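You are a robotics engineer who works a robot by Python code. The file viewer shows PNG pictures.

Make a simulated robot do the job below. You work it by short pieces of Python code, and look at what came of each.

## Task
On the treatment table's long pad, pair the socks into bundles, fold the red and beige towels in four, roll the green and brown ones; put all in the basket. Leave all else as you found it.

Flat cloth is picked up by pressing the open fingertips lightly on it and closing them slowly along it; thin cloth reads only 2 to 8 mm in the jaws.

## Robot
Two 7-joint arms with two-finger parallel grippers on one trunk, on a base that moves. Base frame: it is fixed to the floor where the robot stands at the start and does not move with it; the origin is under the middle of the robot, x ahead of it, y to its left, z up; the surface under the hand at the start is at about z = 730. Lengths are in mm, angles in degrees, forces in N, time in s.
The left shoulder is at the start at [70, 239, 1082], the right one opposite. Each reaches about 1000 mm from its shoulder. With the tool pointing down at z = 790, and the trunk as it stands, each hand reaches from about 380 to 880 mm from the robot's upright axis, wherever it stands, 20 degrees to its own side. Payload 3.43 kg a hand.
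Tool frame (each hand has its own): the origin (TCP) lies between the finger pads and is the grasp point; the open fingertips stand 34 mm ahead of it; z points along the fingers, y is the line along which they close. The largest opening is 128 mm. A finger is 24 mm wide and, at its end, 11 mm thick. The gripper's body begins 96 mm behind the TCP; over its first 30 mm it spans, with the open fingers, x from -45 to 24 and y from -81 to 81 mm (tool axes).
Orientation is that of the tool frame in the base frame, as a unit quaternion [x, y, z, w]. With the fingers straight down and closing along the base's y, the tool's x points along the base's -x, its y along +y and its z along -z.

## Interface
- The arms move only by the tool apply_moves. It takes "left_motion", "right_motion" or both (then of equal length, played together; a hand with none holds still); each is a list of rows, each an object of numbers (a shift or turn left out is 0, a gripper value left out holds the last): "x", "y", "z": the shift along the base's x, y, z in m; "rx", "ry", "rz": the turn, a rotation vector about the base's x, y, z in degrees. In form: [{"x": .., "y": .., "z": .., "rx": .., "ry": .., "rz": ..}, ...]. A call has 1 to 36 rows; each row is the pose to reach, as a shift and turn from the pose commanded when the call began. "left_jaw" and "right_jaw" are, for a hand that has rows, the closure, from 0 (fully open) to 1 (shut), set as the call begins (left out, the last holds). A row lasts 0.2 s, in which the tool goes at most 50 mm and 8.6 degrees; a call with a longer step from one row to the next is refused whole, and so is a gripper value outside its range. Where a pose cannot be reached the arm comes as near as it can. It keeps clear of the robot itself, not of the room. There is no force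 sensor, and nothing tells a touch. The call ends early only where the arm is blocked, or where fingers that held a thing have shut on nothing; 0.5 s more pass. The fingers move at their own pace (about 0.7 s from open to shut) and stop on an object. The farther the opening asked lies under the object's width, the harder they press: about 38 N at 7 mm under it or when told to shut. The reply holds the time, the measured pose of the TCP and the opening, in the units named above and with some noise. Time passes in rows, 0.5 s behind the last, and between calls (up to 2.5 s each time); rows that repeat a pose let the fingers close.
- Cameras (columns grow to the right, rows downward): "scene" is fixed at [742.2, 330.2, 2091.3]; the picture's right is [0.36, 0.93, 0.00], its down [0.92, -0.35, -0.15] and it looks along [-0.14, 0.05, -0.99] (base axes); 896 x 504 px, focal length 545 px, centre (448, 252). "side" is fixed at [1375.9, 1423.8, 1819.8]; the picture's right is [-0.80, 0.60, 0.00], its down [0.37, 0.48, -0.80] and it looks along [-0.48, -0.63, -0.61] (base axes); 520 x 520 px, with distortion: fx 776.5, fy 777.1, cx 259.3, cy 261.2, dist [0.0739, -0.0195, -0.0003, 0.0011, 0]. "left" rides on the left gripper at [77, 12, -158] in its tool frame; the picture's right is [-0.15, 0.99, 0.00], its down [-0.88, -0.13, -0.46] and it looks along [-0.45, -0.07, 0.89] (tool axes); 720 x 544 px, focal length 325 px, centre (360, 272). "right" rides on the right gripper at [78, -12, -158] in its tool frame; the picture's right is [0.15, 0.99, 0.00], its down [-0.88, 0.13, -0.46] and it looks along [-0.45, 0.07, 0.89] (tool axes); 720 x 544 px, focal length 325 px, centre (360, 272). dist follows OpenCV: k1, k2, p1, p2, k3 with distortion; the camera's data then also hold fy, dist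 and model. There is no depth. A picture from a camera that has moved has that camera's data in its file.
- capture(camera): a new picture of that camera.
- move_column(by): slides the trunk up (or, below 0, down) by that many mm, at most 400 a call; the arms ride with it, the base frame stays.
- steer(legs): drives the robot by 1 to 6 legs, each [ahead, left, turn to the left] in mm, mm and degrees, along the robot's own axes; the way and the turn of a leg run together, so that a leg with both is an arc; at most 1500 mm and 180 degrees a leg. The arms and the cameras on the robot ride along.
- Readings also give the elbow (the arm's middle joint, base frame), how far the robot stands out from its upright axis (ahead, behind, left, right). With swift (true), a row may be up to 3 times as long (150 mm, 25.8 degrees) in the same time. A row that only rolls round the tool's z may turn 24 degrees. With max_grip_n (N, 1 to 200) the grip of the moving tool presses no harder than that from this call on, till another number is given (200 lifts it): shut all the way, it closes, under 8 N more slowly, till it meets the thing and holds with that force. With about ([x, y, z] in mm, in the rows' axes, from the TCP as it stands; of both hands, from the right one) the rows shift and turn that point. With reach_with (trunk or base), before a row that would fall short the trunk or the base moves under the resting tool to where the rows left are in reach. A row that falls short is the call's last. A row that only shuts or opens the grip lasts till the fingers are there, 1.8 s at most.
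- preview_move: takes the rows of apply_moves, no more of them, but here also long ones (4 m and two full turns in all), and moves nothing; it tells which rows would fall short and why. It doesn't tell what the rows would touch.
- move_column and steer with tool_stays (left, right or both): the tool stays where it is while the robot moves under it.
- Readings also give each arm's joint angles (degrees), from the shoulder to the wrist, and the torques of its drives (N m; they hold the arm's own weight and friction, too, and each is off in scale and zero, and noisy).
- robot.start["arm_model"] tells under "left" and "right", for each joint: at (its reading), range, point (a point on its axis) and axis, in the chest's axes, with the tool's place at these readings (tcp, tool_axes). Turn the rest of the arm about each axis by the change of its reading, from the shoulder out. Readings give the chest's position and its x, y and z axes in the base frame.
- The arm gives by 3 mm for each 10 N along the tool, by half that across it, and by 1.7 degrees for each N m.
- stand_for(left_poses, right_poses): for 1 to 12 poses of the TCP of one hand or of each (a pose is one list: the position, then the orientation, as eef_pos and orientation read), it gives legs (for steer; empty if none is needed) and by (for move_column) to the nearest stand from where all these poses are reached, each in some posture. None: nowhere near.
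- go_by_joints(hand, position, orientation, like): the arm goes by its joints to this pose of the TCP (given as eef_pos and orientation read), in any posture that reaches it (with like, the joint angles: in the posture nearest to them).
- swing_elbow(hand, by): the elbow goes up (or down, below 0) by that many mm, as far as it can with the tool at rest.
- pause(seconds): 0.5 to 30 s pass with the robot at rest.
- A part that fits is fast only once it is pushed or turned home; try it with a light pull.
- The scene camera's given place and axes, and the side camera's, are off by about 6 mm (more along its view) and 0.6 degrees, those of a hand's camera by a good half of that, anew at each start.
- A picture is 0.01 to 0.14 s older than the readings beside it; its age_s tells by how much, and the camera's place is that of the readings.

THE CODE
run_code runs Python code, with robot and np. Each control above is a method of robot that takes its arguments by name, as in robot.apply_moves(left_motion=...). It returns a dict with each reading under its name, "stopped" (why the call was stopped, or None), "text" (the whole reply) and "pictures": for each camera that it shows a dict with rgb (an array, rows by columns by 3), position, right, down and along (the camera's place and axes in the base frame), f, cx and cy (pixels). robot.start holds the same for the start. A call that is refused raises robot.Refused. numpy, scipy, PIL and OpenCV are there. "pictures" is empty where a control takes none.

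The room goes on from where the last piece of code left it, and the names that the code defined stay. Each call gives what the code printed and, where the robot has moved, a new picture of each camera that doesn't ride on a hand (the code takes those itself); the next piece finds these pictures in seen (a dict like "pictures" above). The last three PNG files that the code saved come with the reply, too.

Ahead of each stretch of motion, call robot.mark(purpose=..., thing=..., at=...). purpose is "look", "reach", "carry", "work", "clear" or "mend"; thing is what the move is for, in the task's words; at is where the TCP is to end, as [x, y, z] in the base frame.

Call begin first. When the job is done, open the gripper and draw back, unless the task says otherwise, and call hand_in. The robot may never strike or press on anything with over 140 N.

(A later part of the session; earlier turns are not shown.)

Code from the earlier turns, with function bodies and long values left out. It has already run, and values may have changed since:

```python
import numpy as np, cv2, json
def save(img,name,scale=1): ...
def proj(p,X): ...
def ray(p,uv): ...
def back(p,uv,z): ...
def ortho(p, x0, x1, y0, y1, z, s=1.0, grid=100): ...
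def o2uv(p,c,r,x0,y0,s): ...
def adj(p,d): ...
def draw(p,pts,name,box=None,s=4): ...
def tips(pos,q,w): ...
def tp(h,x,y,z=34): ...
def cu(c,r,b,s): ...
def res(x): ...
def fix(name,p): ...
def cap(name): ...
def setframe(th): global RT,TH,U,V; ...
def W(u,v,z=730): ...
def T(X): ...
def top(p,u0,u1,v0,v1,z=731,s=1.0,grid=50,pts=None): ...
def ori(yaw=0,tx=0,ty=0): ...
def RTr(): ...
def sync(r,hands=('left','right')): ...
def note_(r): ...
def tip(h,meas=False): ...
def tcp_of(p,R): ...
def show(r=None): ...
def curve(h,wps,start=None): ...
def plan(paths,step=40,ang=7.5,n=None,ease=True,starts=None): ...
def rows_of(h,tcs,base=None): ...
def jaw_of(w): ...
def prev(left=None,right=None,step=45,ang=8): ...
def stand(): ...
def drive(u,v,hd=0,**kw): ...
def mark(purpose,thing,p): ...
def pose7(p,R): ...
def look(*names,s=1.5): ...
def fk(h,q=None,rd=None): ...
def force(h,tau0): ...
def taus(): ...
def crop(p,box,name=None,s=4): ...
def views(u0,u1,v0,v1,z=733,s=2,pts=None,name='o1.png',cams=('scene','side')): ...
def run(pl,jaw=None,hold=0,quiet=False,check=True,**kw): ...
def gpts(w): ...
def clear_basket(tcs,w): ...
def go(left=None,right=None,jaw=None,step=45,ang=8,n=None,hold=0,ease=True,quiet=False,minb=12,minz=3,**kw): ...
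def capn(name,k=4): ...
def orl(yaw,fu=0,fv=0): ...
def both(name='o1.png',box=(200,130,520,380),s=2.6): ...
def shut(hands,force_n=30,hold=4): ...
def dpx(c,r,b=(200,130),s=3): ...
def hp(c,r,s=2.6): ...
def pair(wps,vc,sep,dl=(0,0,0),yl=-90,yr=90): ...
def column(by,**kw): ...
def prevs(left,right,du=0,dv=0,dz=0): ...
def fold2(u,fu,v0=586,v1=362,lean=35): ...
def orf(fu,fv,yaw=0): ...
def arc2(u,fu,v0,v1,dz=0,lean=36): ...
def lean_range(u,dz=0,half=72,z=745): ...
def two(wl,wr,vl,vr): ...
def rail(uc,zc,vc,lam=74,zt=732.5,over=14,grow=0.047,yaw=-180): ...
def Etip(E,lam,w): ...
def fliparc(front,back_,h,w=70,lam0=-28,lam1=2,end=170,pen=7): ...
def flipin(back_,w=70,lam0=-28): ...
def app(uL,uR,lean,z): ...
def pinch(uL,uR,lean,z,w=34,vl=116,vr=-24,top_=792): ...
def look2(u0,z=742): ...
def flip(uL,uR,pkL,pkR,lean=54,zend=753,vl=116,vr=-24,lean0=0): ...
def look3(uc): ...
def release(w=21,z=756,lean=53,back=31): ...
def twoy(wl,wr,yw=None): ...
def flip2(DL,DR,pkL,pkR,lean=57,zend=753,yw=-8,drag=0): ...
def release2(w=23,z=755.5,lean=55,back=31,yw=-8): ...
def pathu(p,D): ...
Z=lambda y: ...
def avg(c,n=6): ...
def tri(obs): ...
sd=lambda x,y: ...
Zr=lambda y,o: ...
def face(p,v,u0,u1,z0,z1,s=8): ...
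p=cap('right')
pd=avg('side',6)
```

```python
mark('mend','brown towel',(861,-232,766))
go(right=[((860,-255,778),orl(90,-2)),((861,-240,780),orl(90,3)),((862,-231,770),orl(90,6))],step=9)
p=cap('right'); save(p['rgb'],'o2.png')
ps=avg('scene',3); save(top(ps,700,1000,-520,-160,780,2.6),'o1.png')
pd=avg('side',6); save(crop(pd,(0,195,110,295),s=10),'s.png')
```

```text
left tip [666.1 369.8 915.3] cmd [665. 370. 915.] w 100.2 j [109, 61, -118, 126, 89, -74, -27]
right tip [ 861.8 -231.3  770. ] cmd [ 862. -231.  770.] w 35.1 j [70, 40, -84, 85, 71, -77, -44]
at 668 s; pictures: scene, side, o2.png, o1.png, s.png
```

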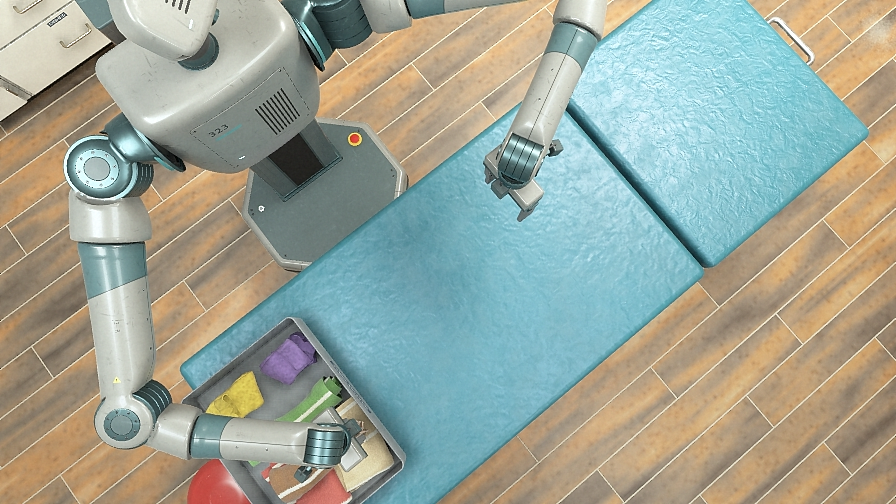

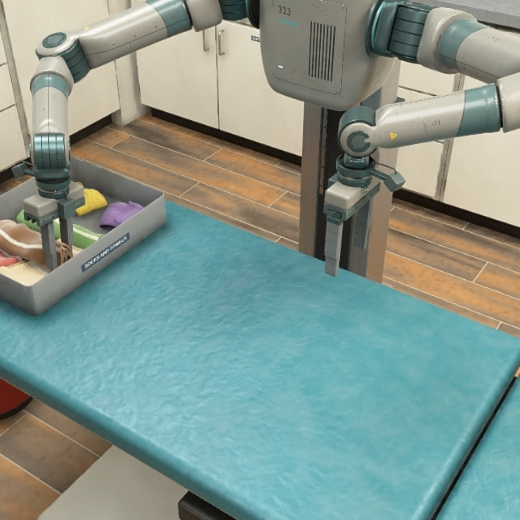

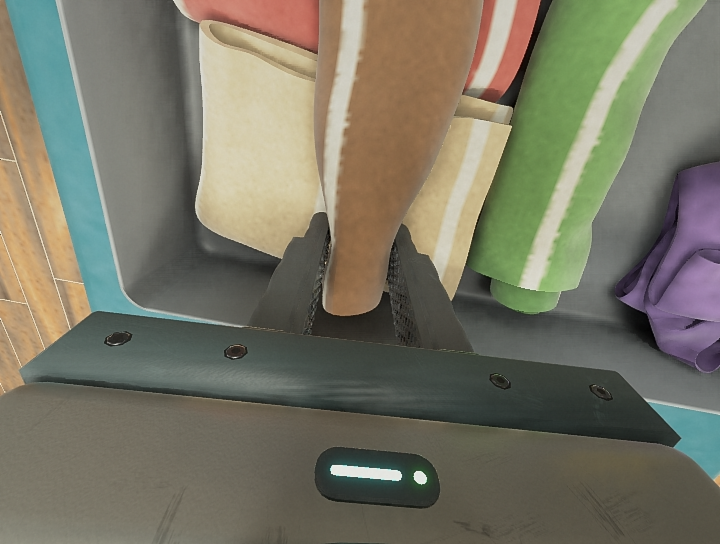

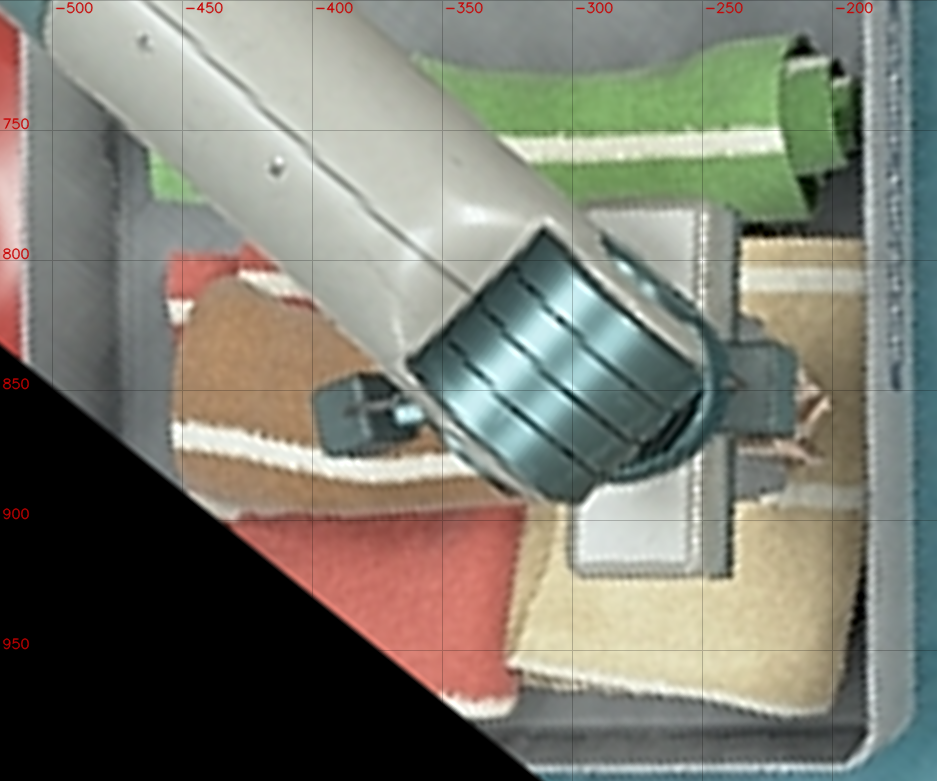

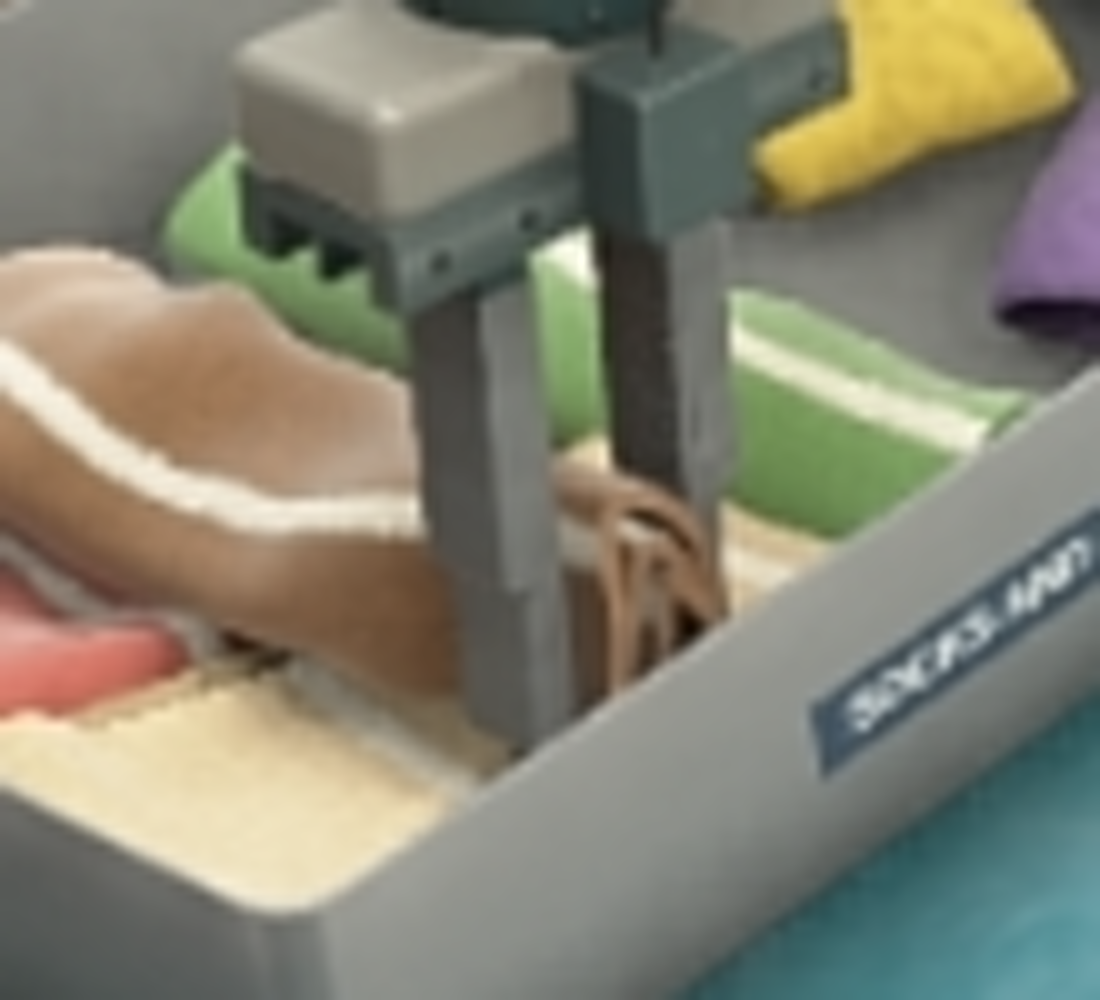

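```python
mark('clear','brown towel',(860,-231,766))
go(right=[((861,-231,765),orl(90,3))],n=1,jaw={'right':50},quiet=True)
go(right=[((859,-231,767),orl(90,-1))],n=1,hold=1,jaw={'right':88},quiet=True)
p=cap('right'); save(crop(p,(200,80,520,340),s=3.2),'o0.png')
mark('reach','brown towel',(855,-400,850))
go(right=[((860,-233,800),orl(90,-1)),((859,-255,845),orl(90,0)),((856,-350,858),orl(90,0))],step=35)
p=avg('right',2); save(p['rgb'],'o2.png')
ps=avg('scene',3); save(np.hstack([top(ps,680,1000,-520,-160,778,2.5),top(p,680,1000,-520,-160,778,2.5)]),'o1.png')
pd=avg('side',6); save(crop(pd,(0,195,110,295),s=10),'s.png')
```

```text
left tip [666.  369.5 915.4] cmd [665. 370. 915.] w 100.2 j [109, 61, -118, 126, 89, -74, -27]
right tip [ 855.9 -350.2  858.4] cmd [ 856. -350.  858.] w 88.1 j [78, 48, -82, 79, 82, -87, -60]
at 672 s; pictures: scene, side, o2.png, o1.png, s.png
```

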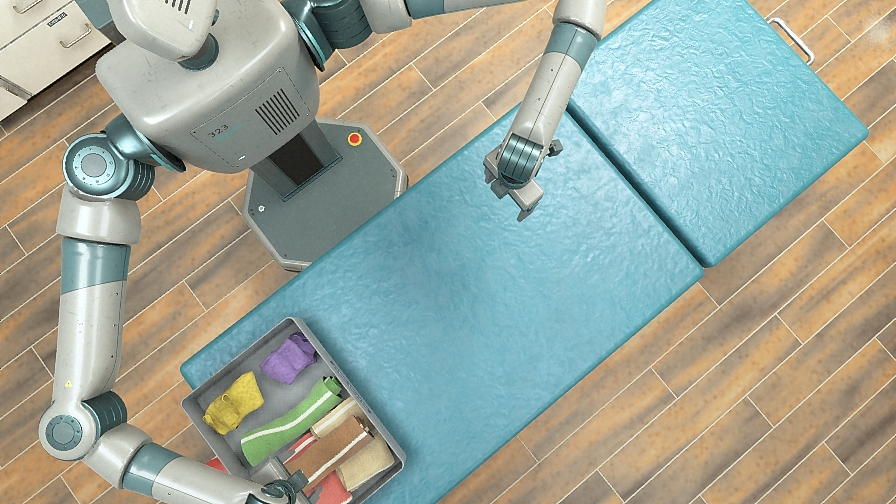

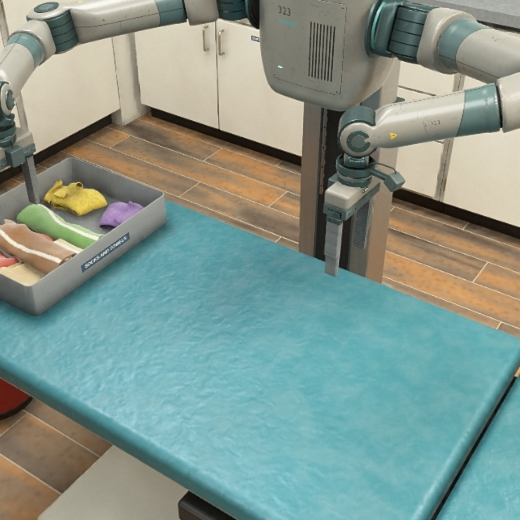

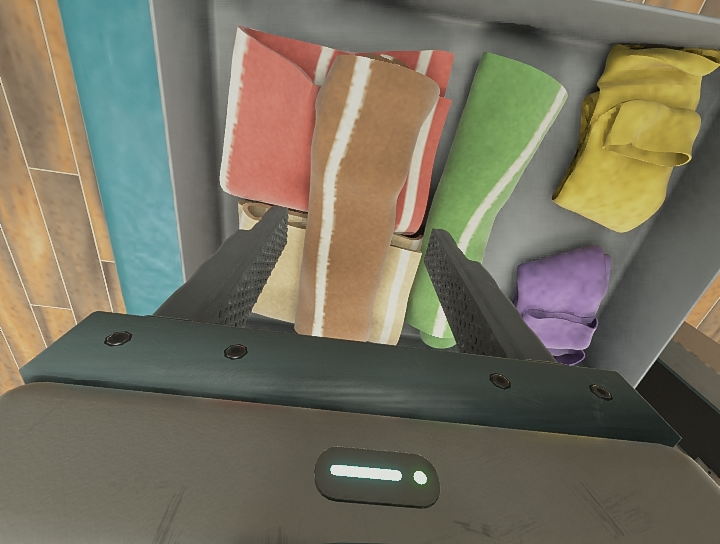

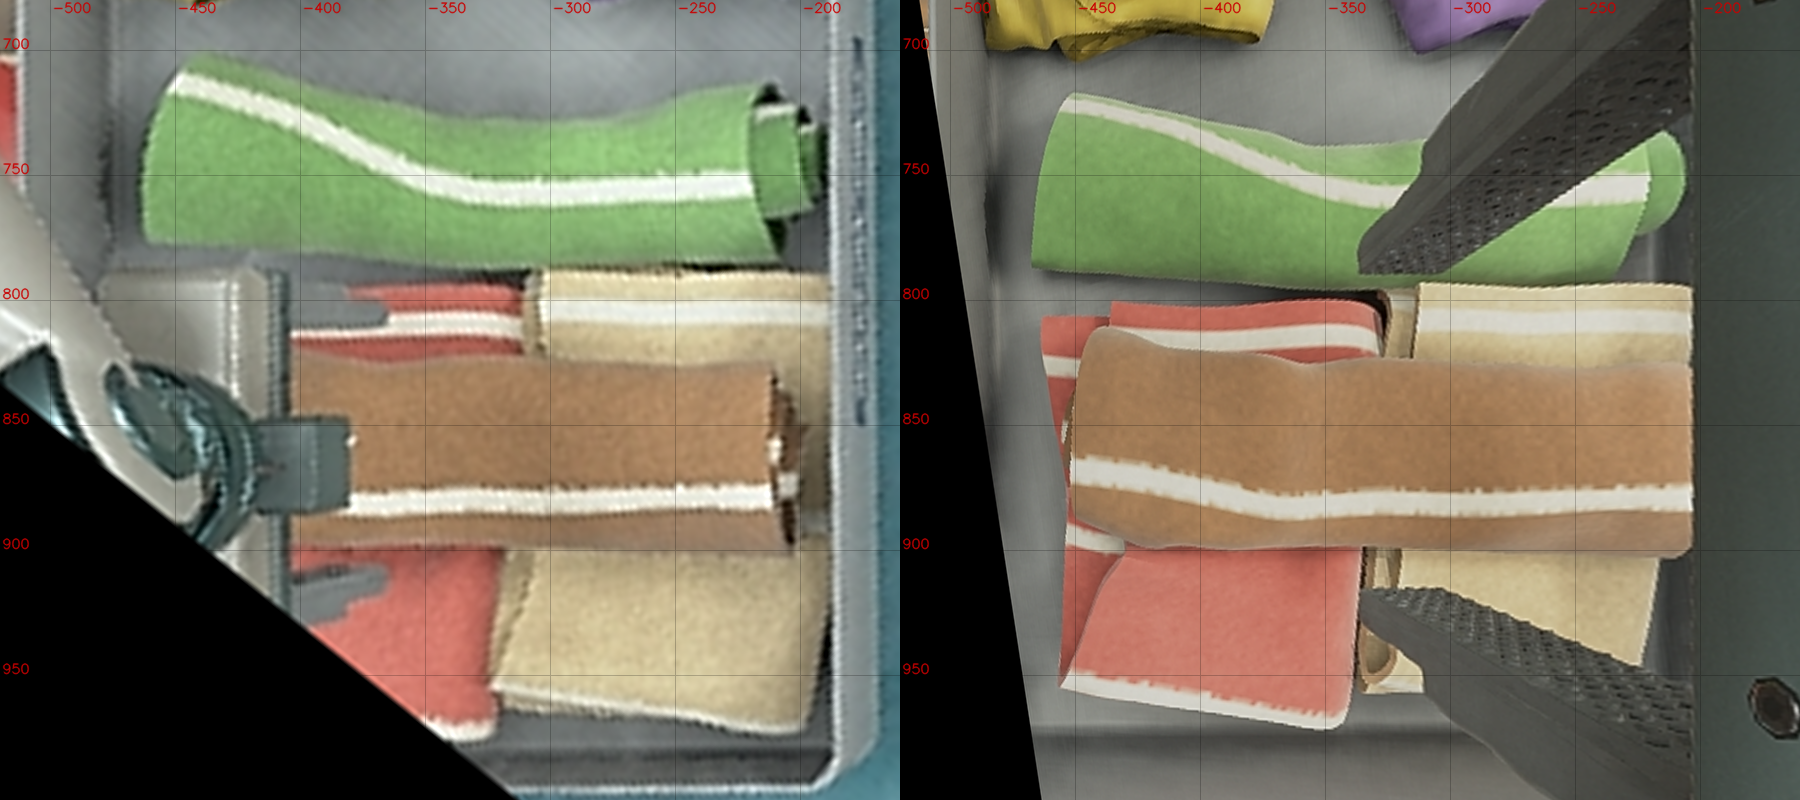

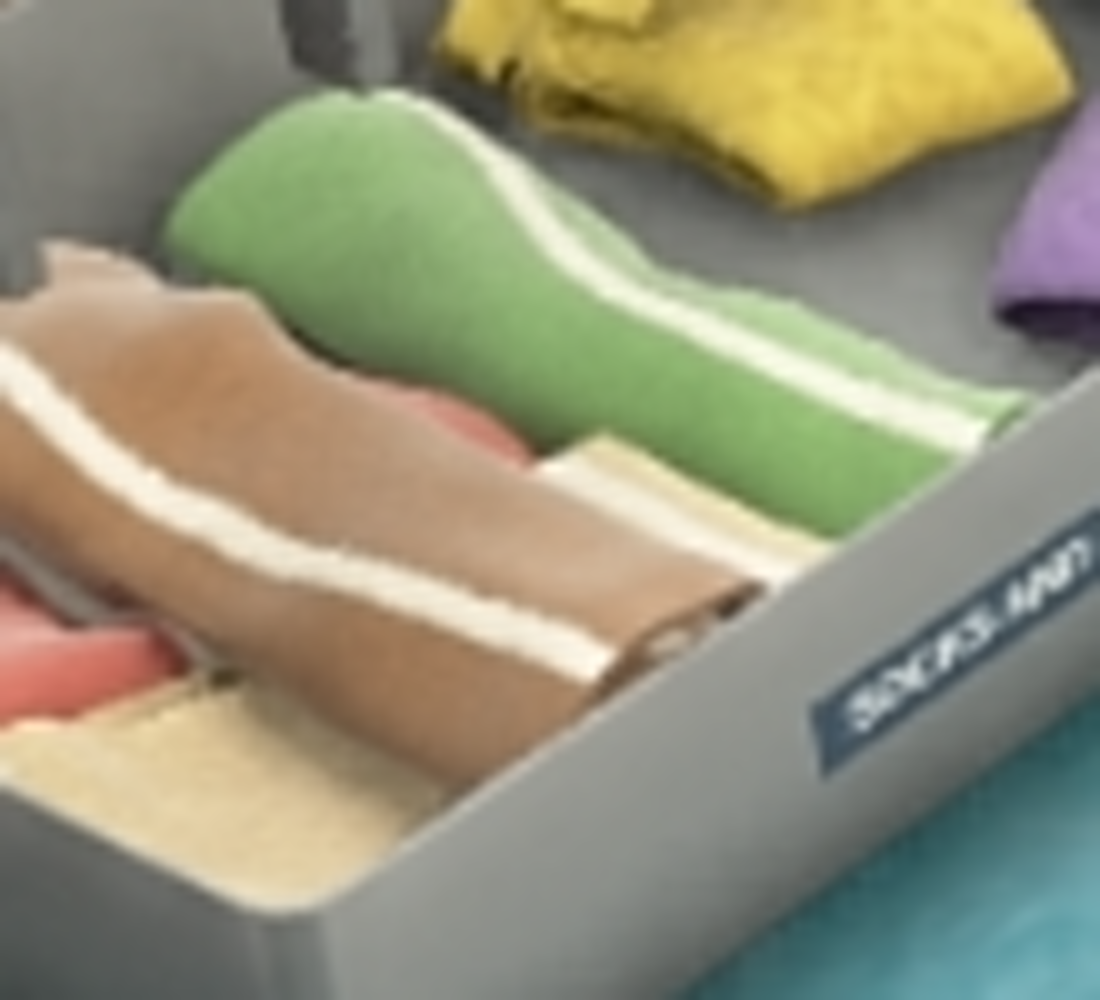

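```python
pd=avg('side',12); ps=avg('scene',6)
# cross-sections: rays of stripe and outlines in the (u,z) plane from three cameras
def uzray(q,px):
    d=np.array(q['along'])+np.array(q['right'])*(px[0]-q['cx'])/q['f']+np.array(q['down'])*(px[1]-q['cy'])/q.get('fy',q['f'])
    return T(np.array(q['position'])),d@RT
ims=[top(pd,740,940,-470,-180,z,3,25) for z in (795,)]
save(np.hstack([ims[0],top(ps,740,940,-470,-180,795,3,25)]),'o1.png')
print(T(np.array(p['position'])).round())
```

```text
[ 868. -424. 1048.]
at 672 s; pictures: o1.png
```

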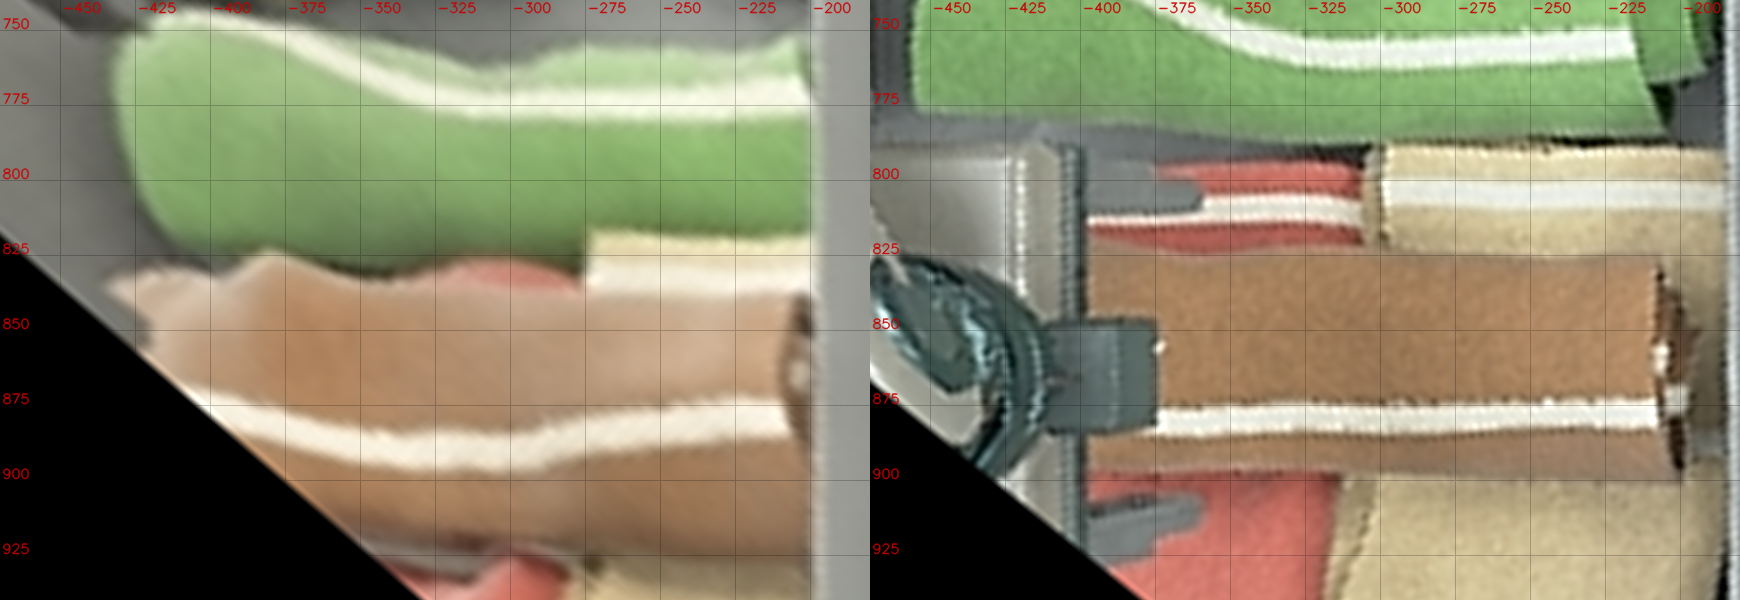

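```python
mark('clear','brown towel',(690,-50,965))
go(right=[((835,-325,905),orl(90,1)),((775,-215,950),orl(90,2)),((690,-50,965),orl(90,2))],step=45,jaw={'right':110})
b=avg('scene',4); pd=avg('side',6)
save(top(b,540,1010,-520,-160,765,2.2),'o1.png')
save(crop(pd,(0,145,180,320),s=6),'s.png')
s0=robot.start['pictures']
save(np.hstack([top(s0['scene'],520,1030,-540,-140,818,1.8),top(b,520,1030,-540,-140,818,1.8)]),'o2.png')
```

```text
left tip [666.1 370.1 915.2] cmd [665. 370. 915.] w 100.2 j [109, 61, -118, 126, 89, -74, -27]
right tip [690.1 -49.5 965.2] cmd [690. -50. 965.] w 110.0 j [86, 30, -80, 118, 88, -98, -3]
at 675 s; pictures: scene, side, o1.png, s.png, o2.png
```

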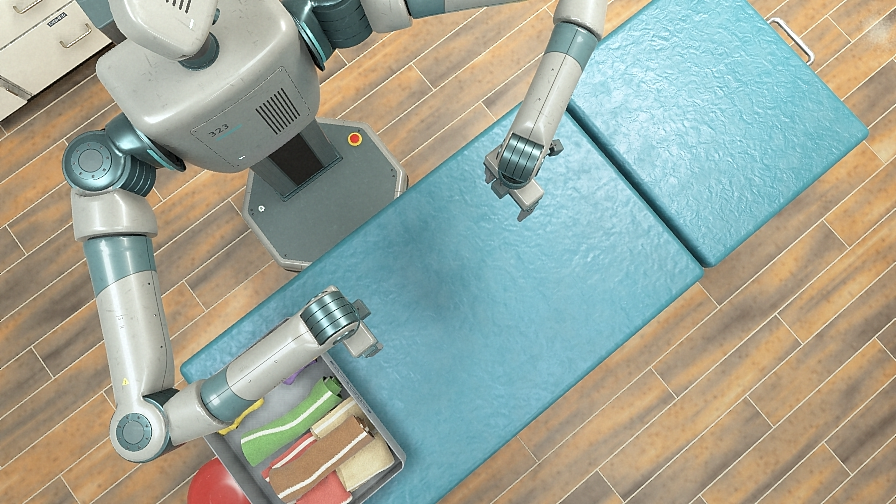

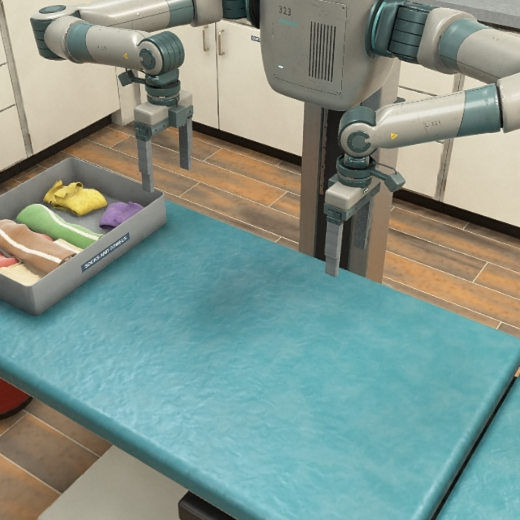

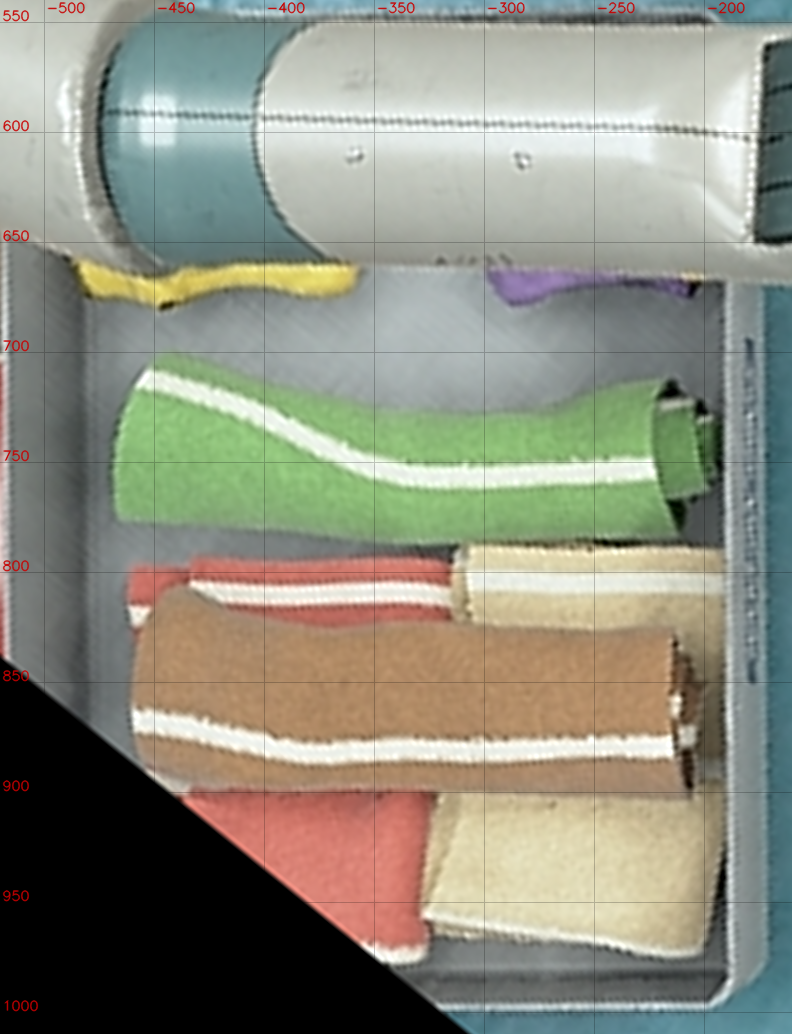

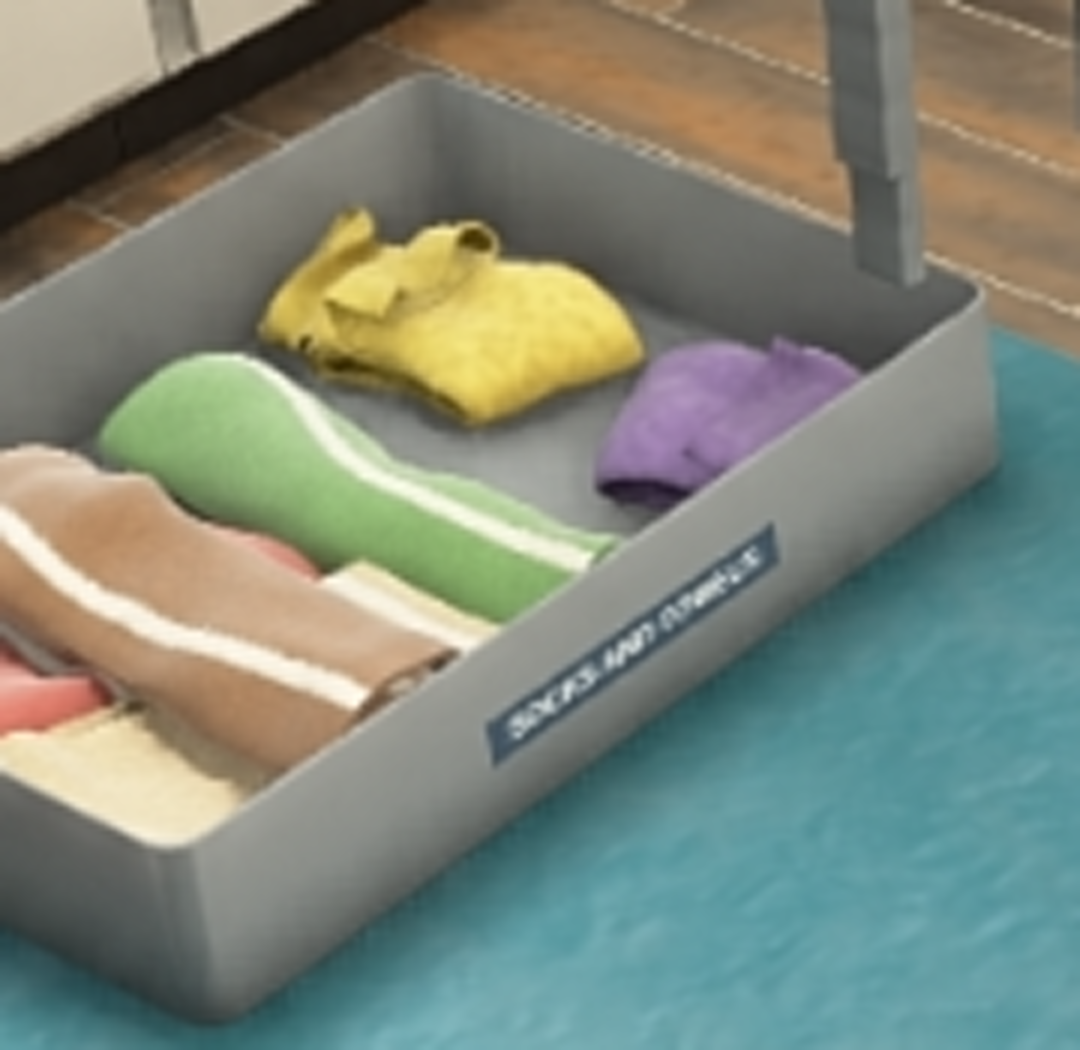

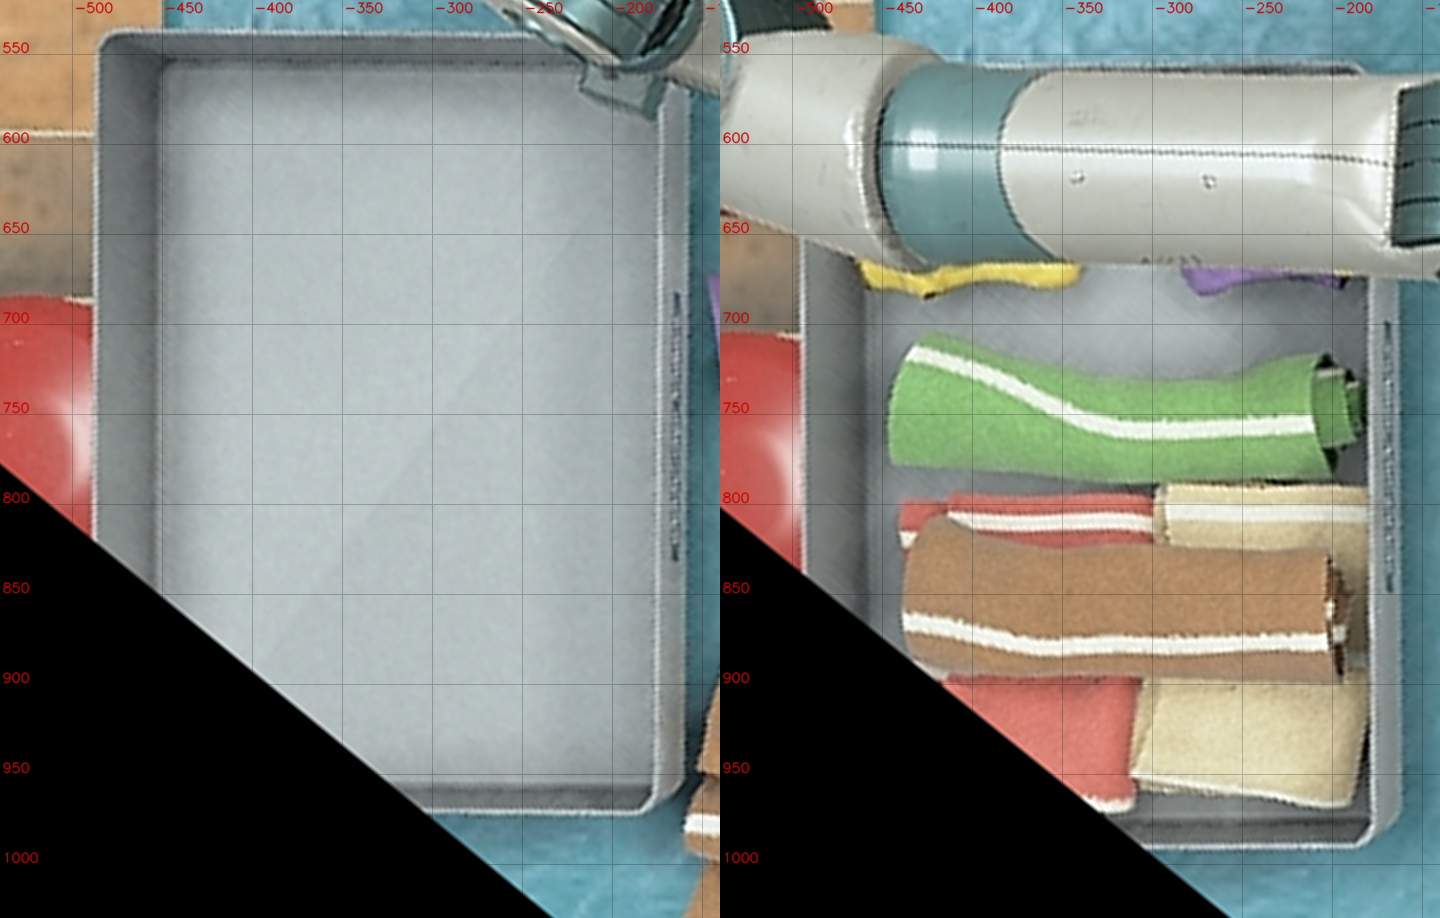

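Request:
hand_in()

```text
Handed in.
```

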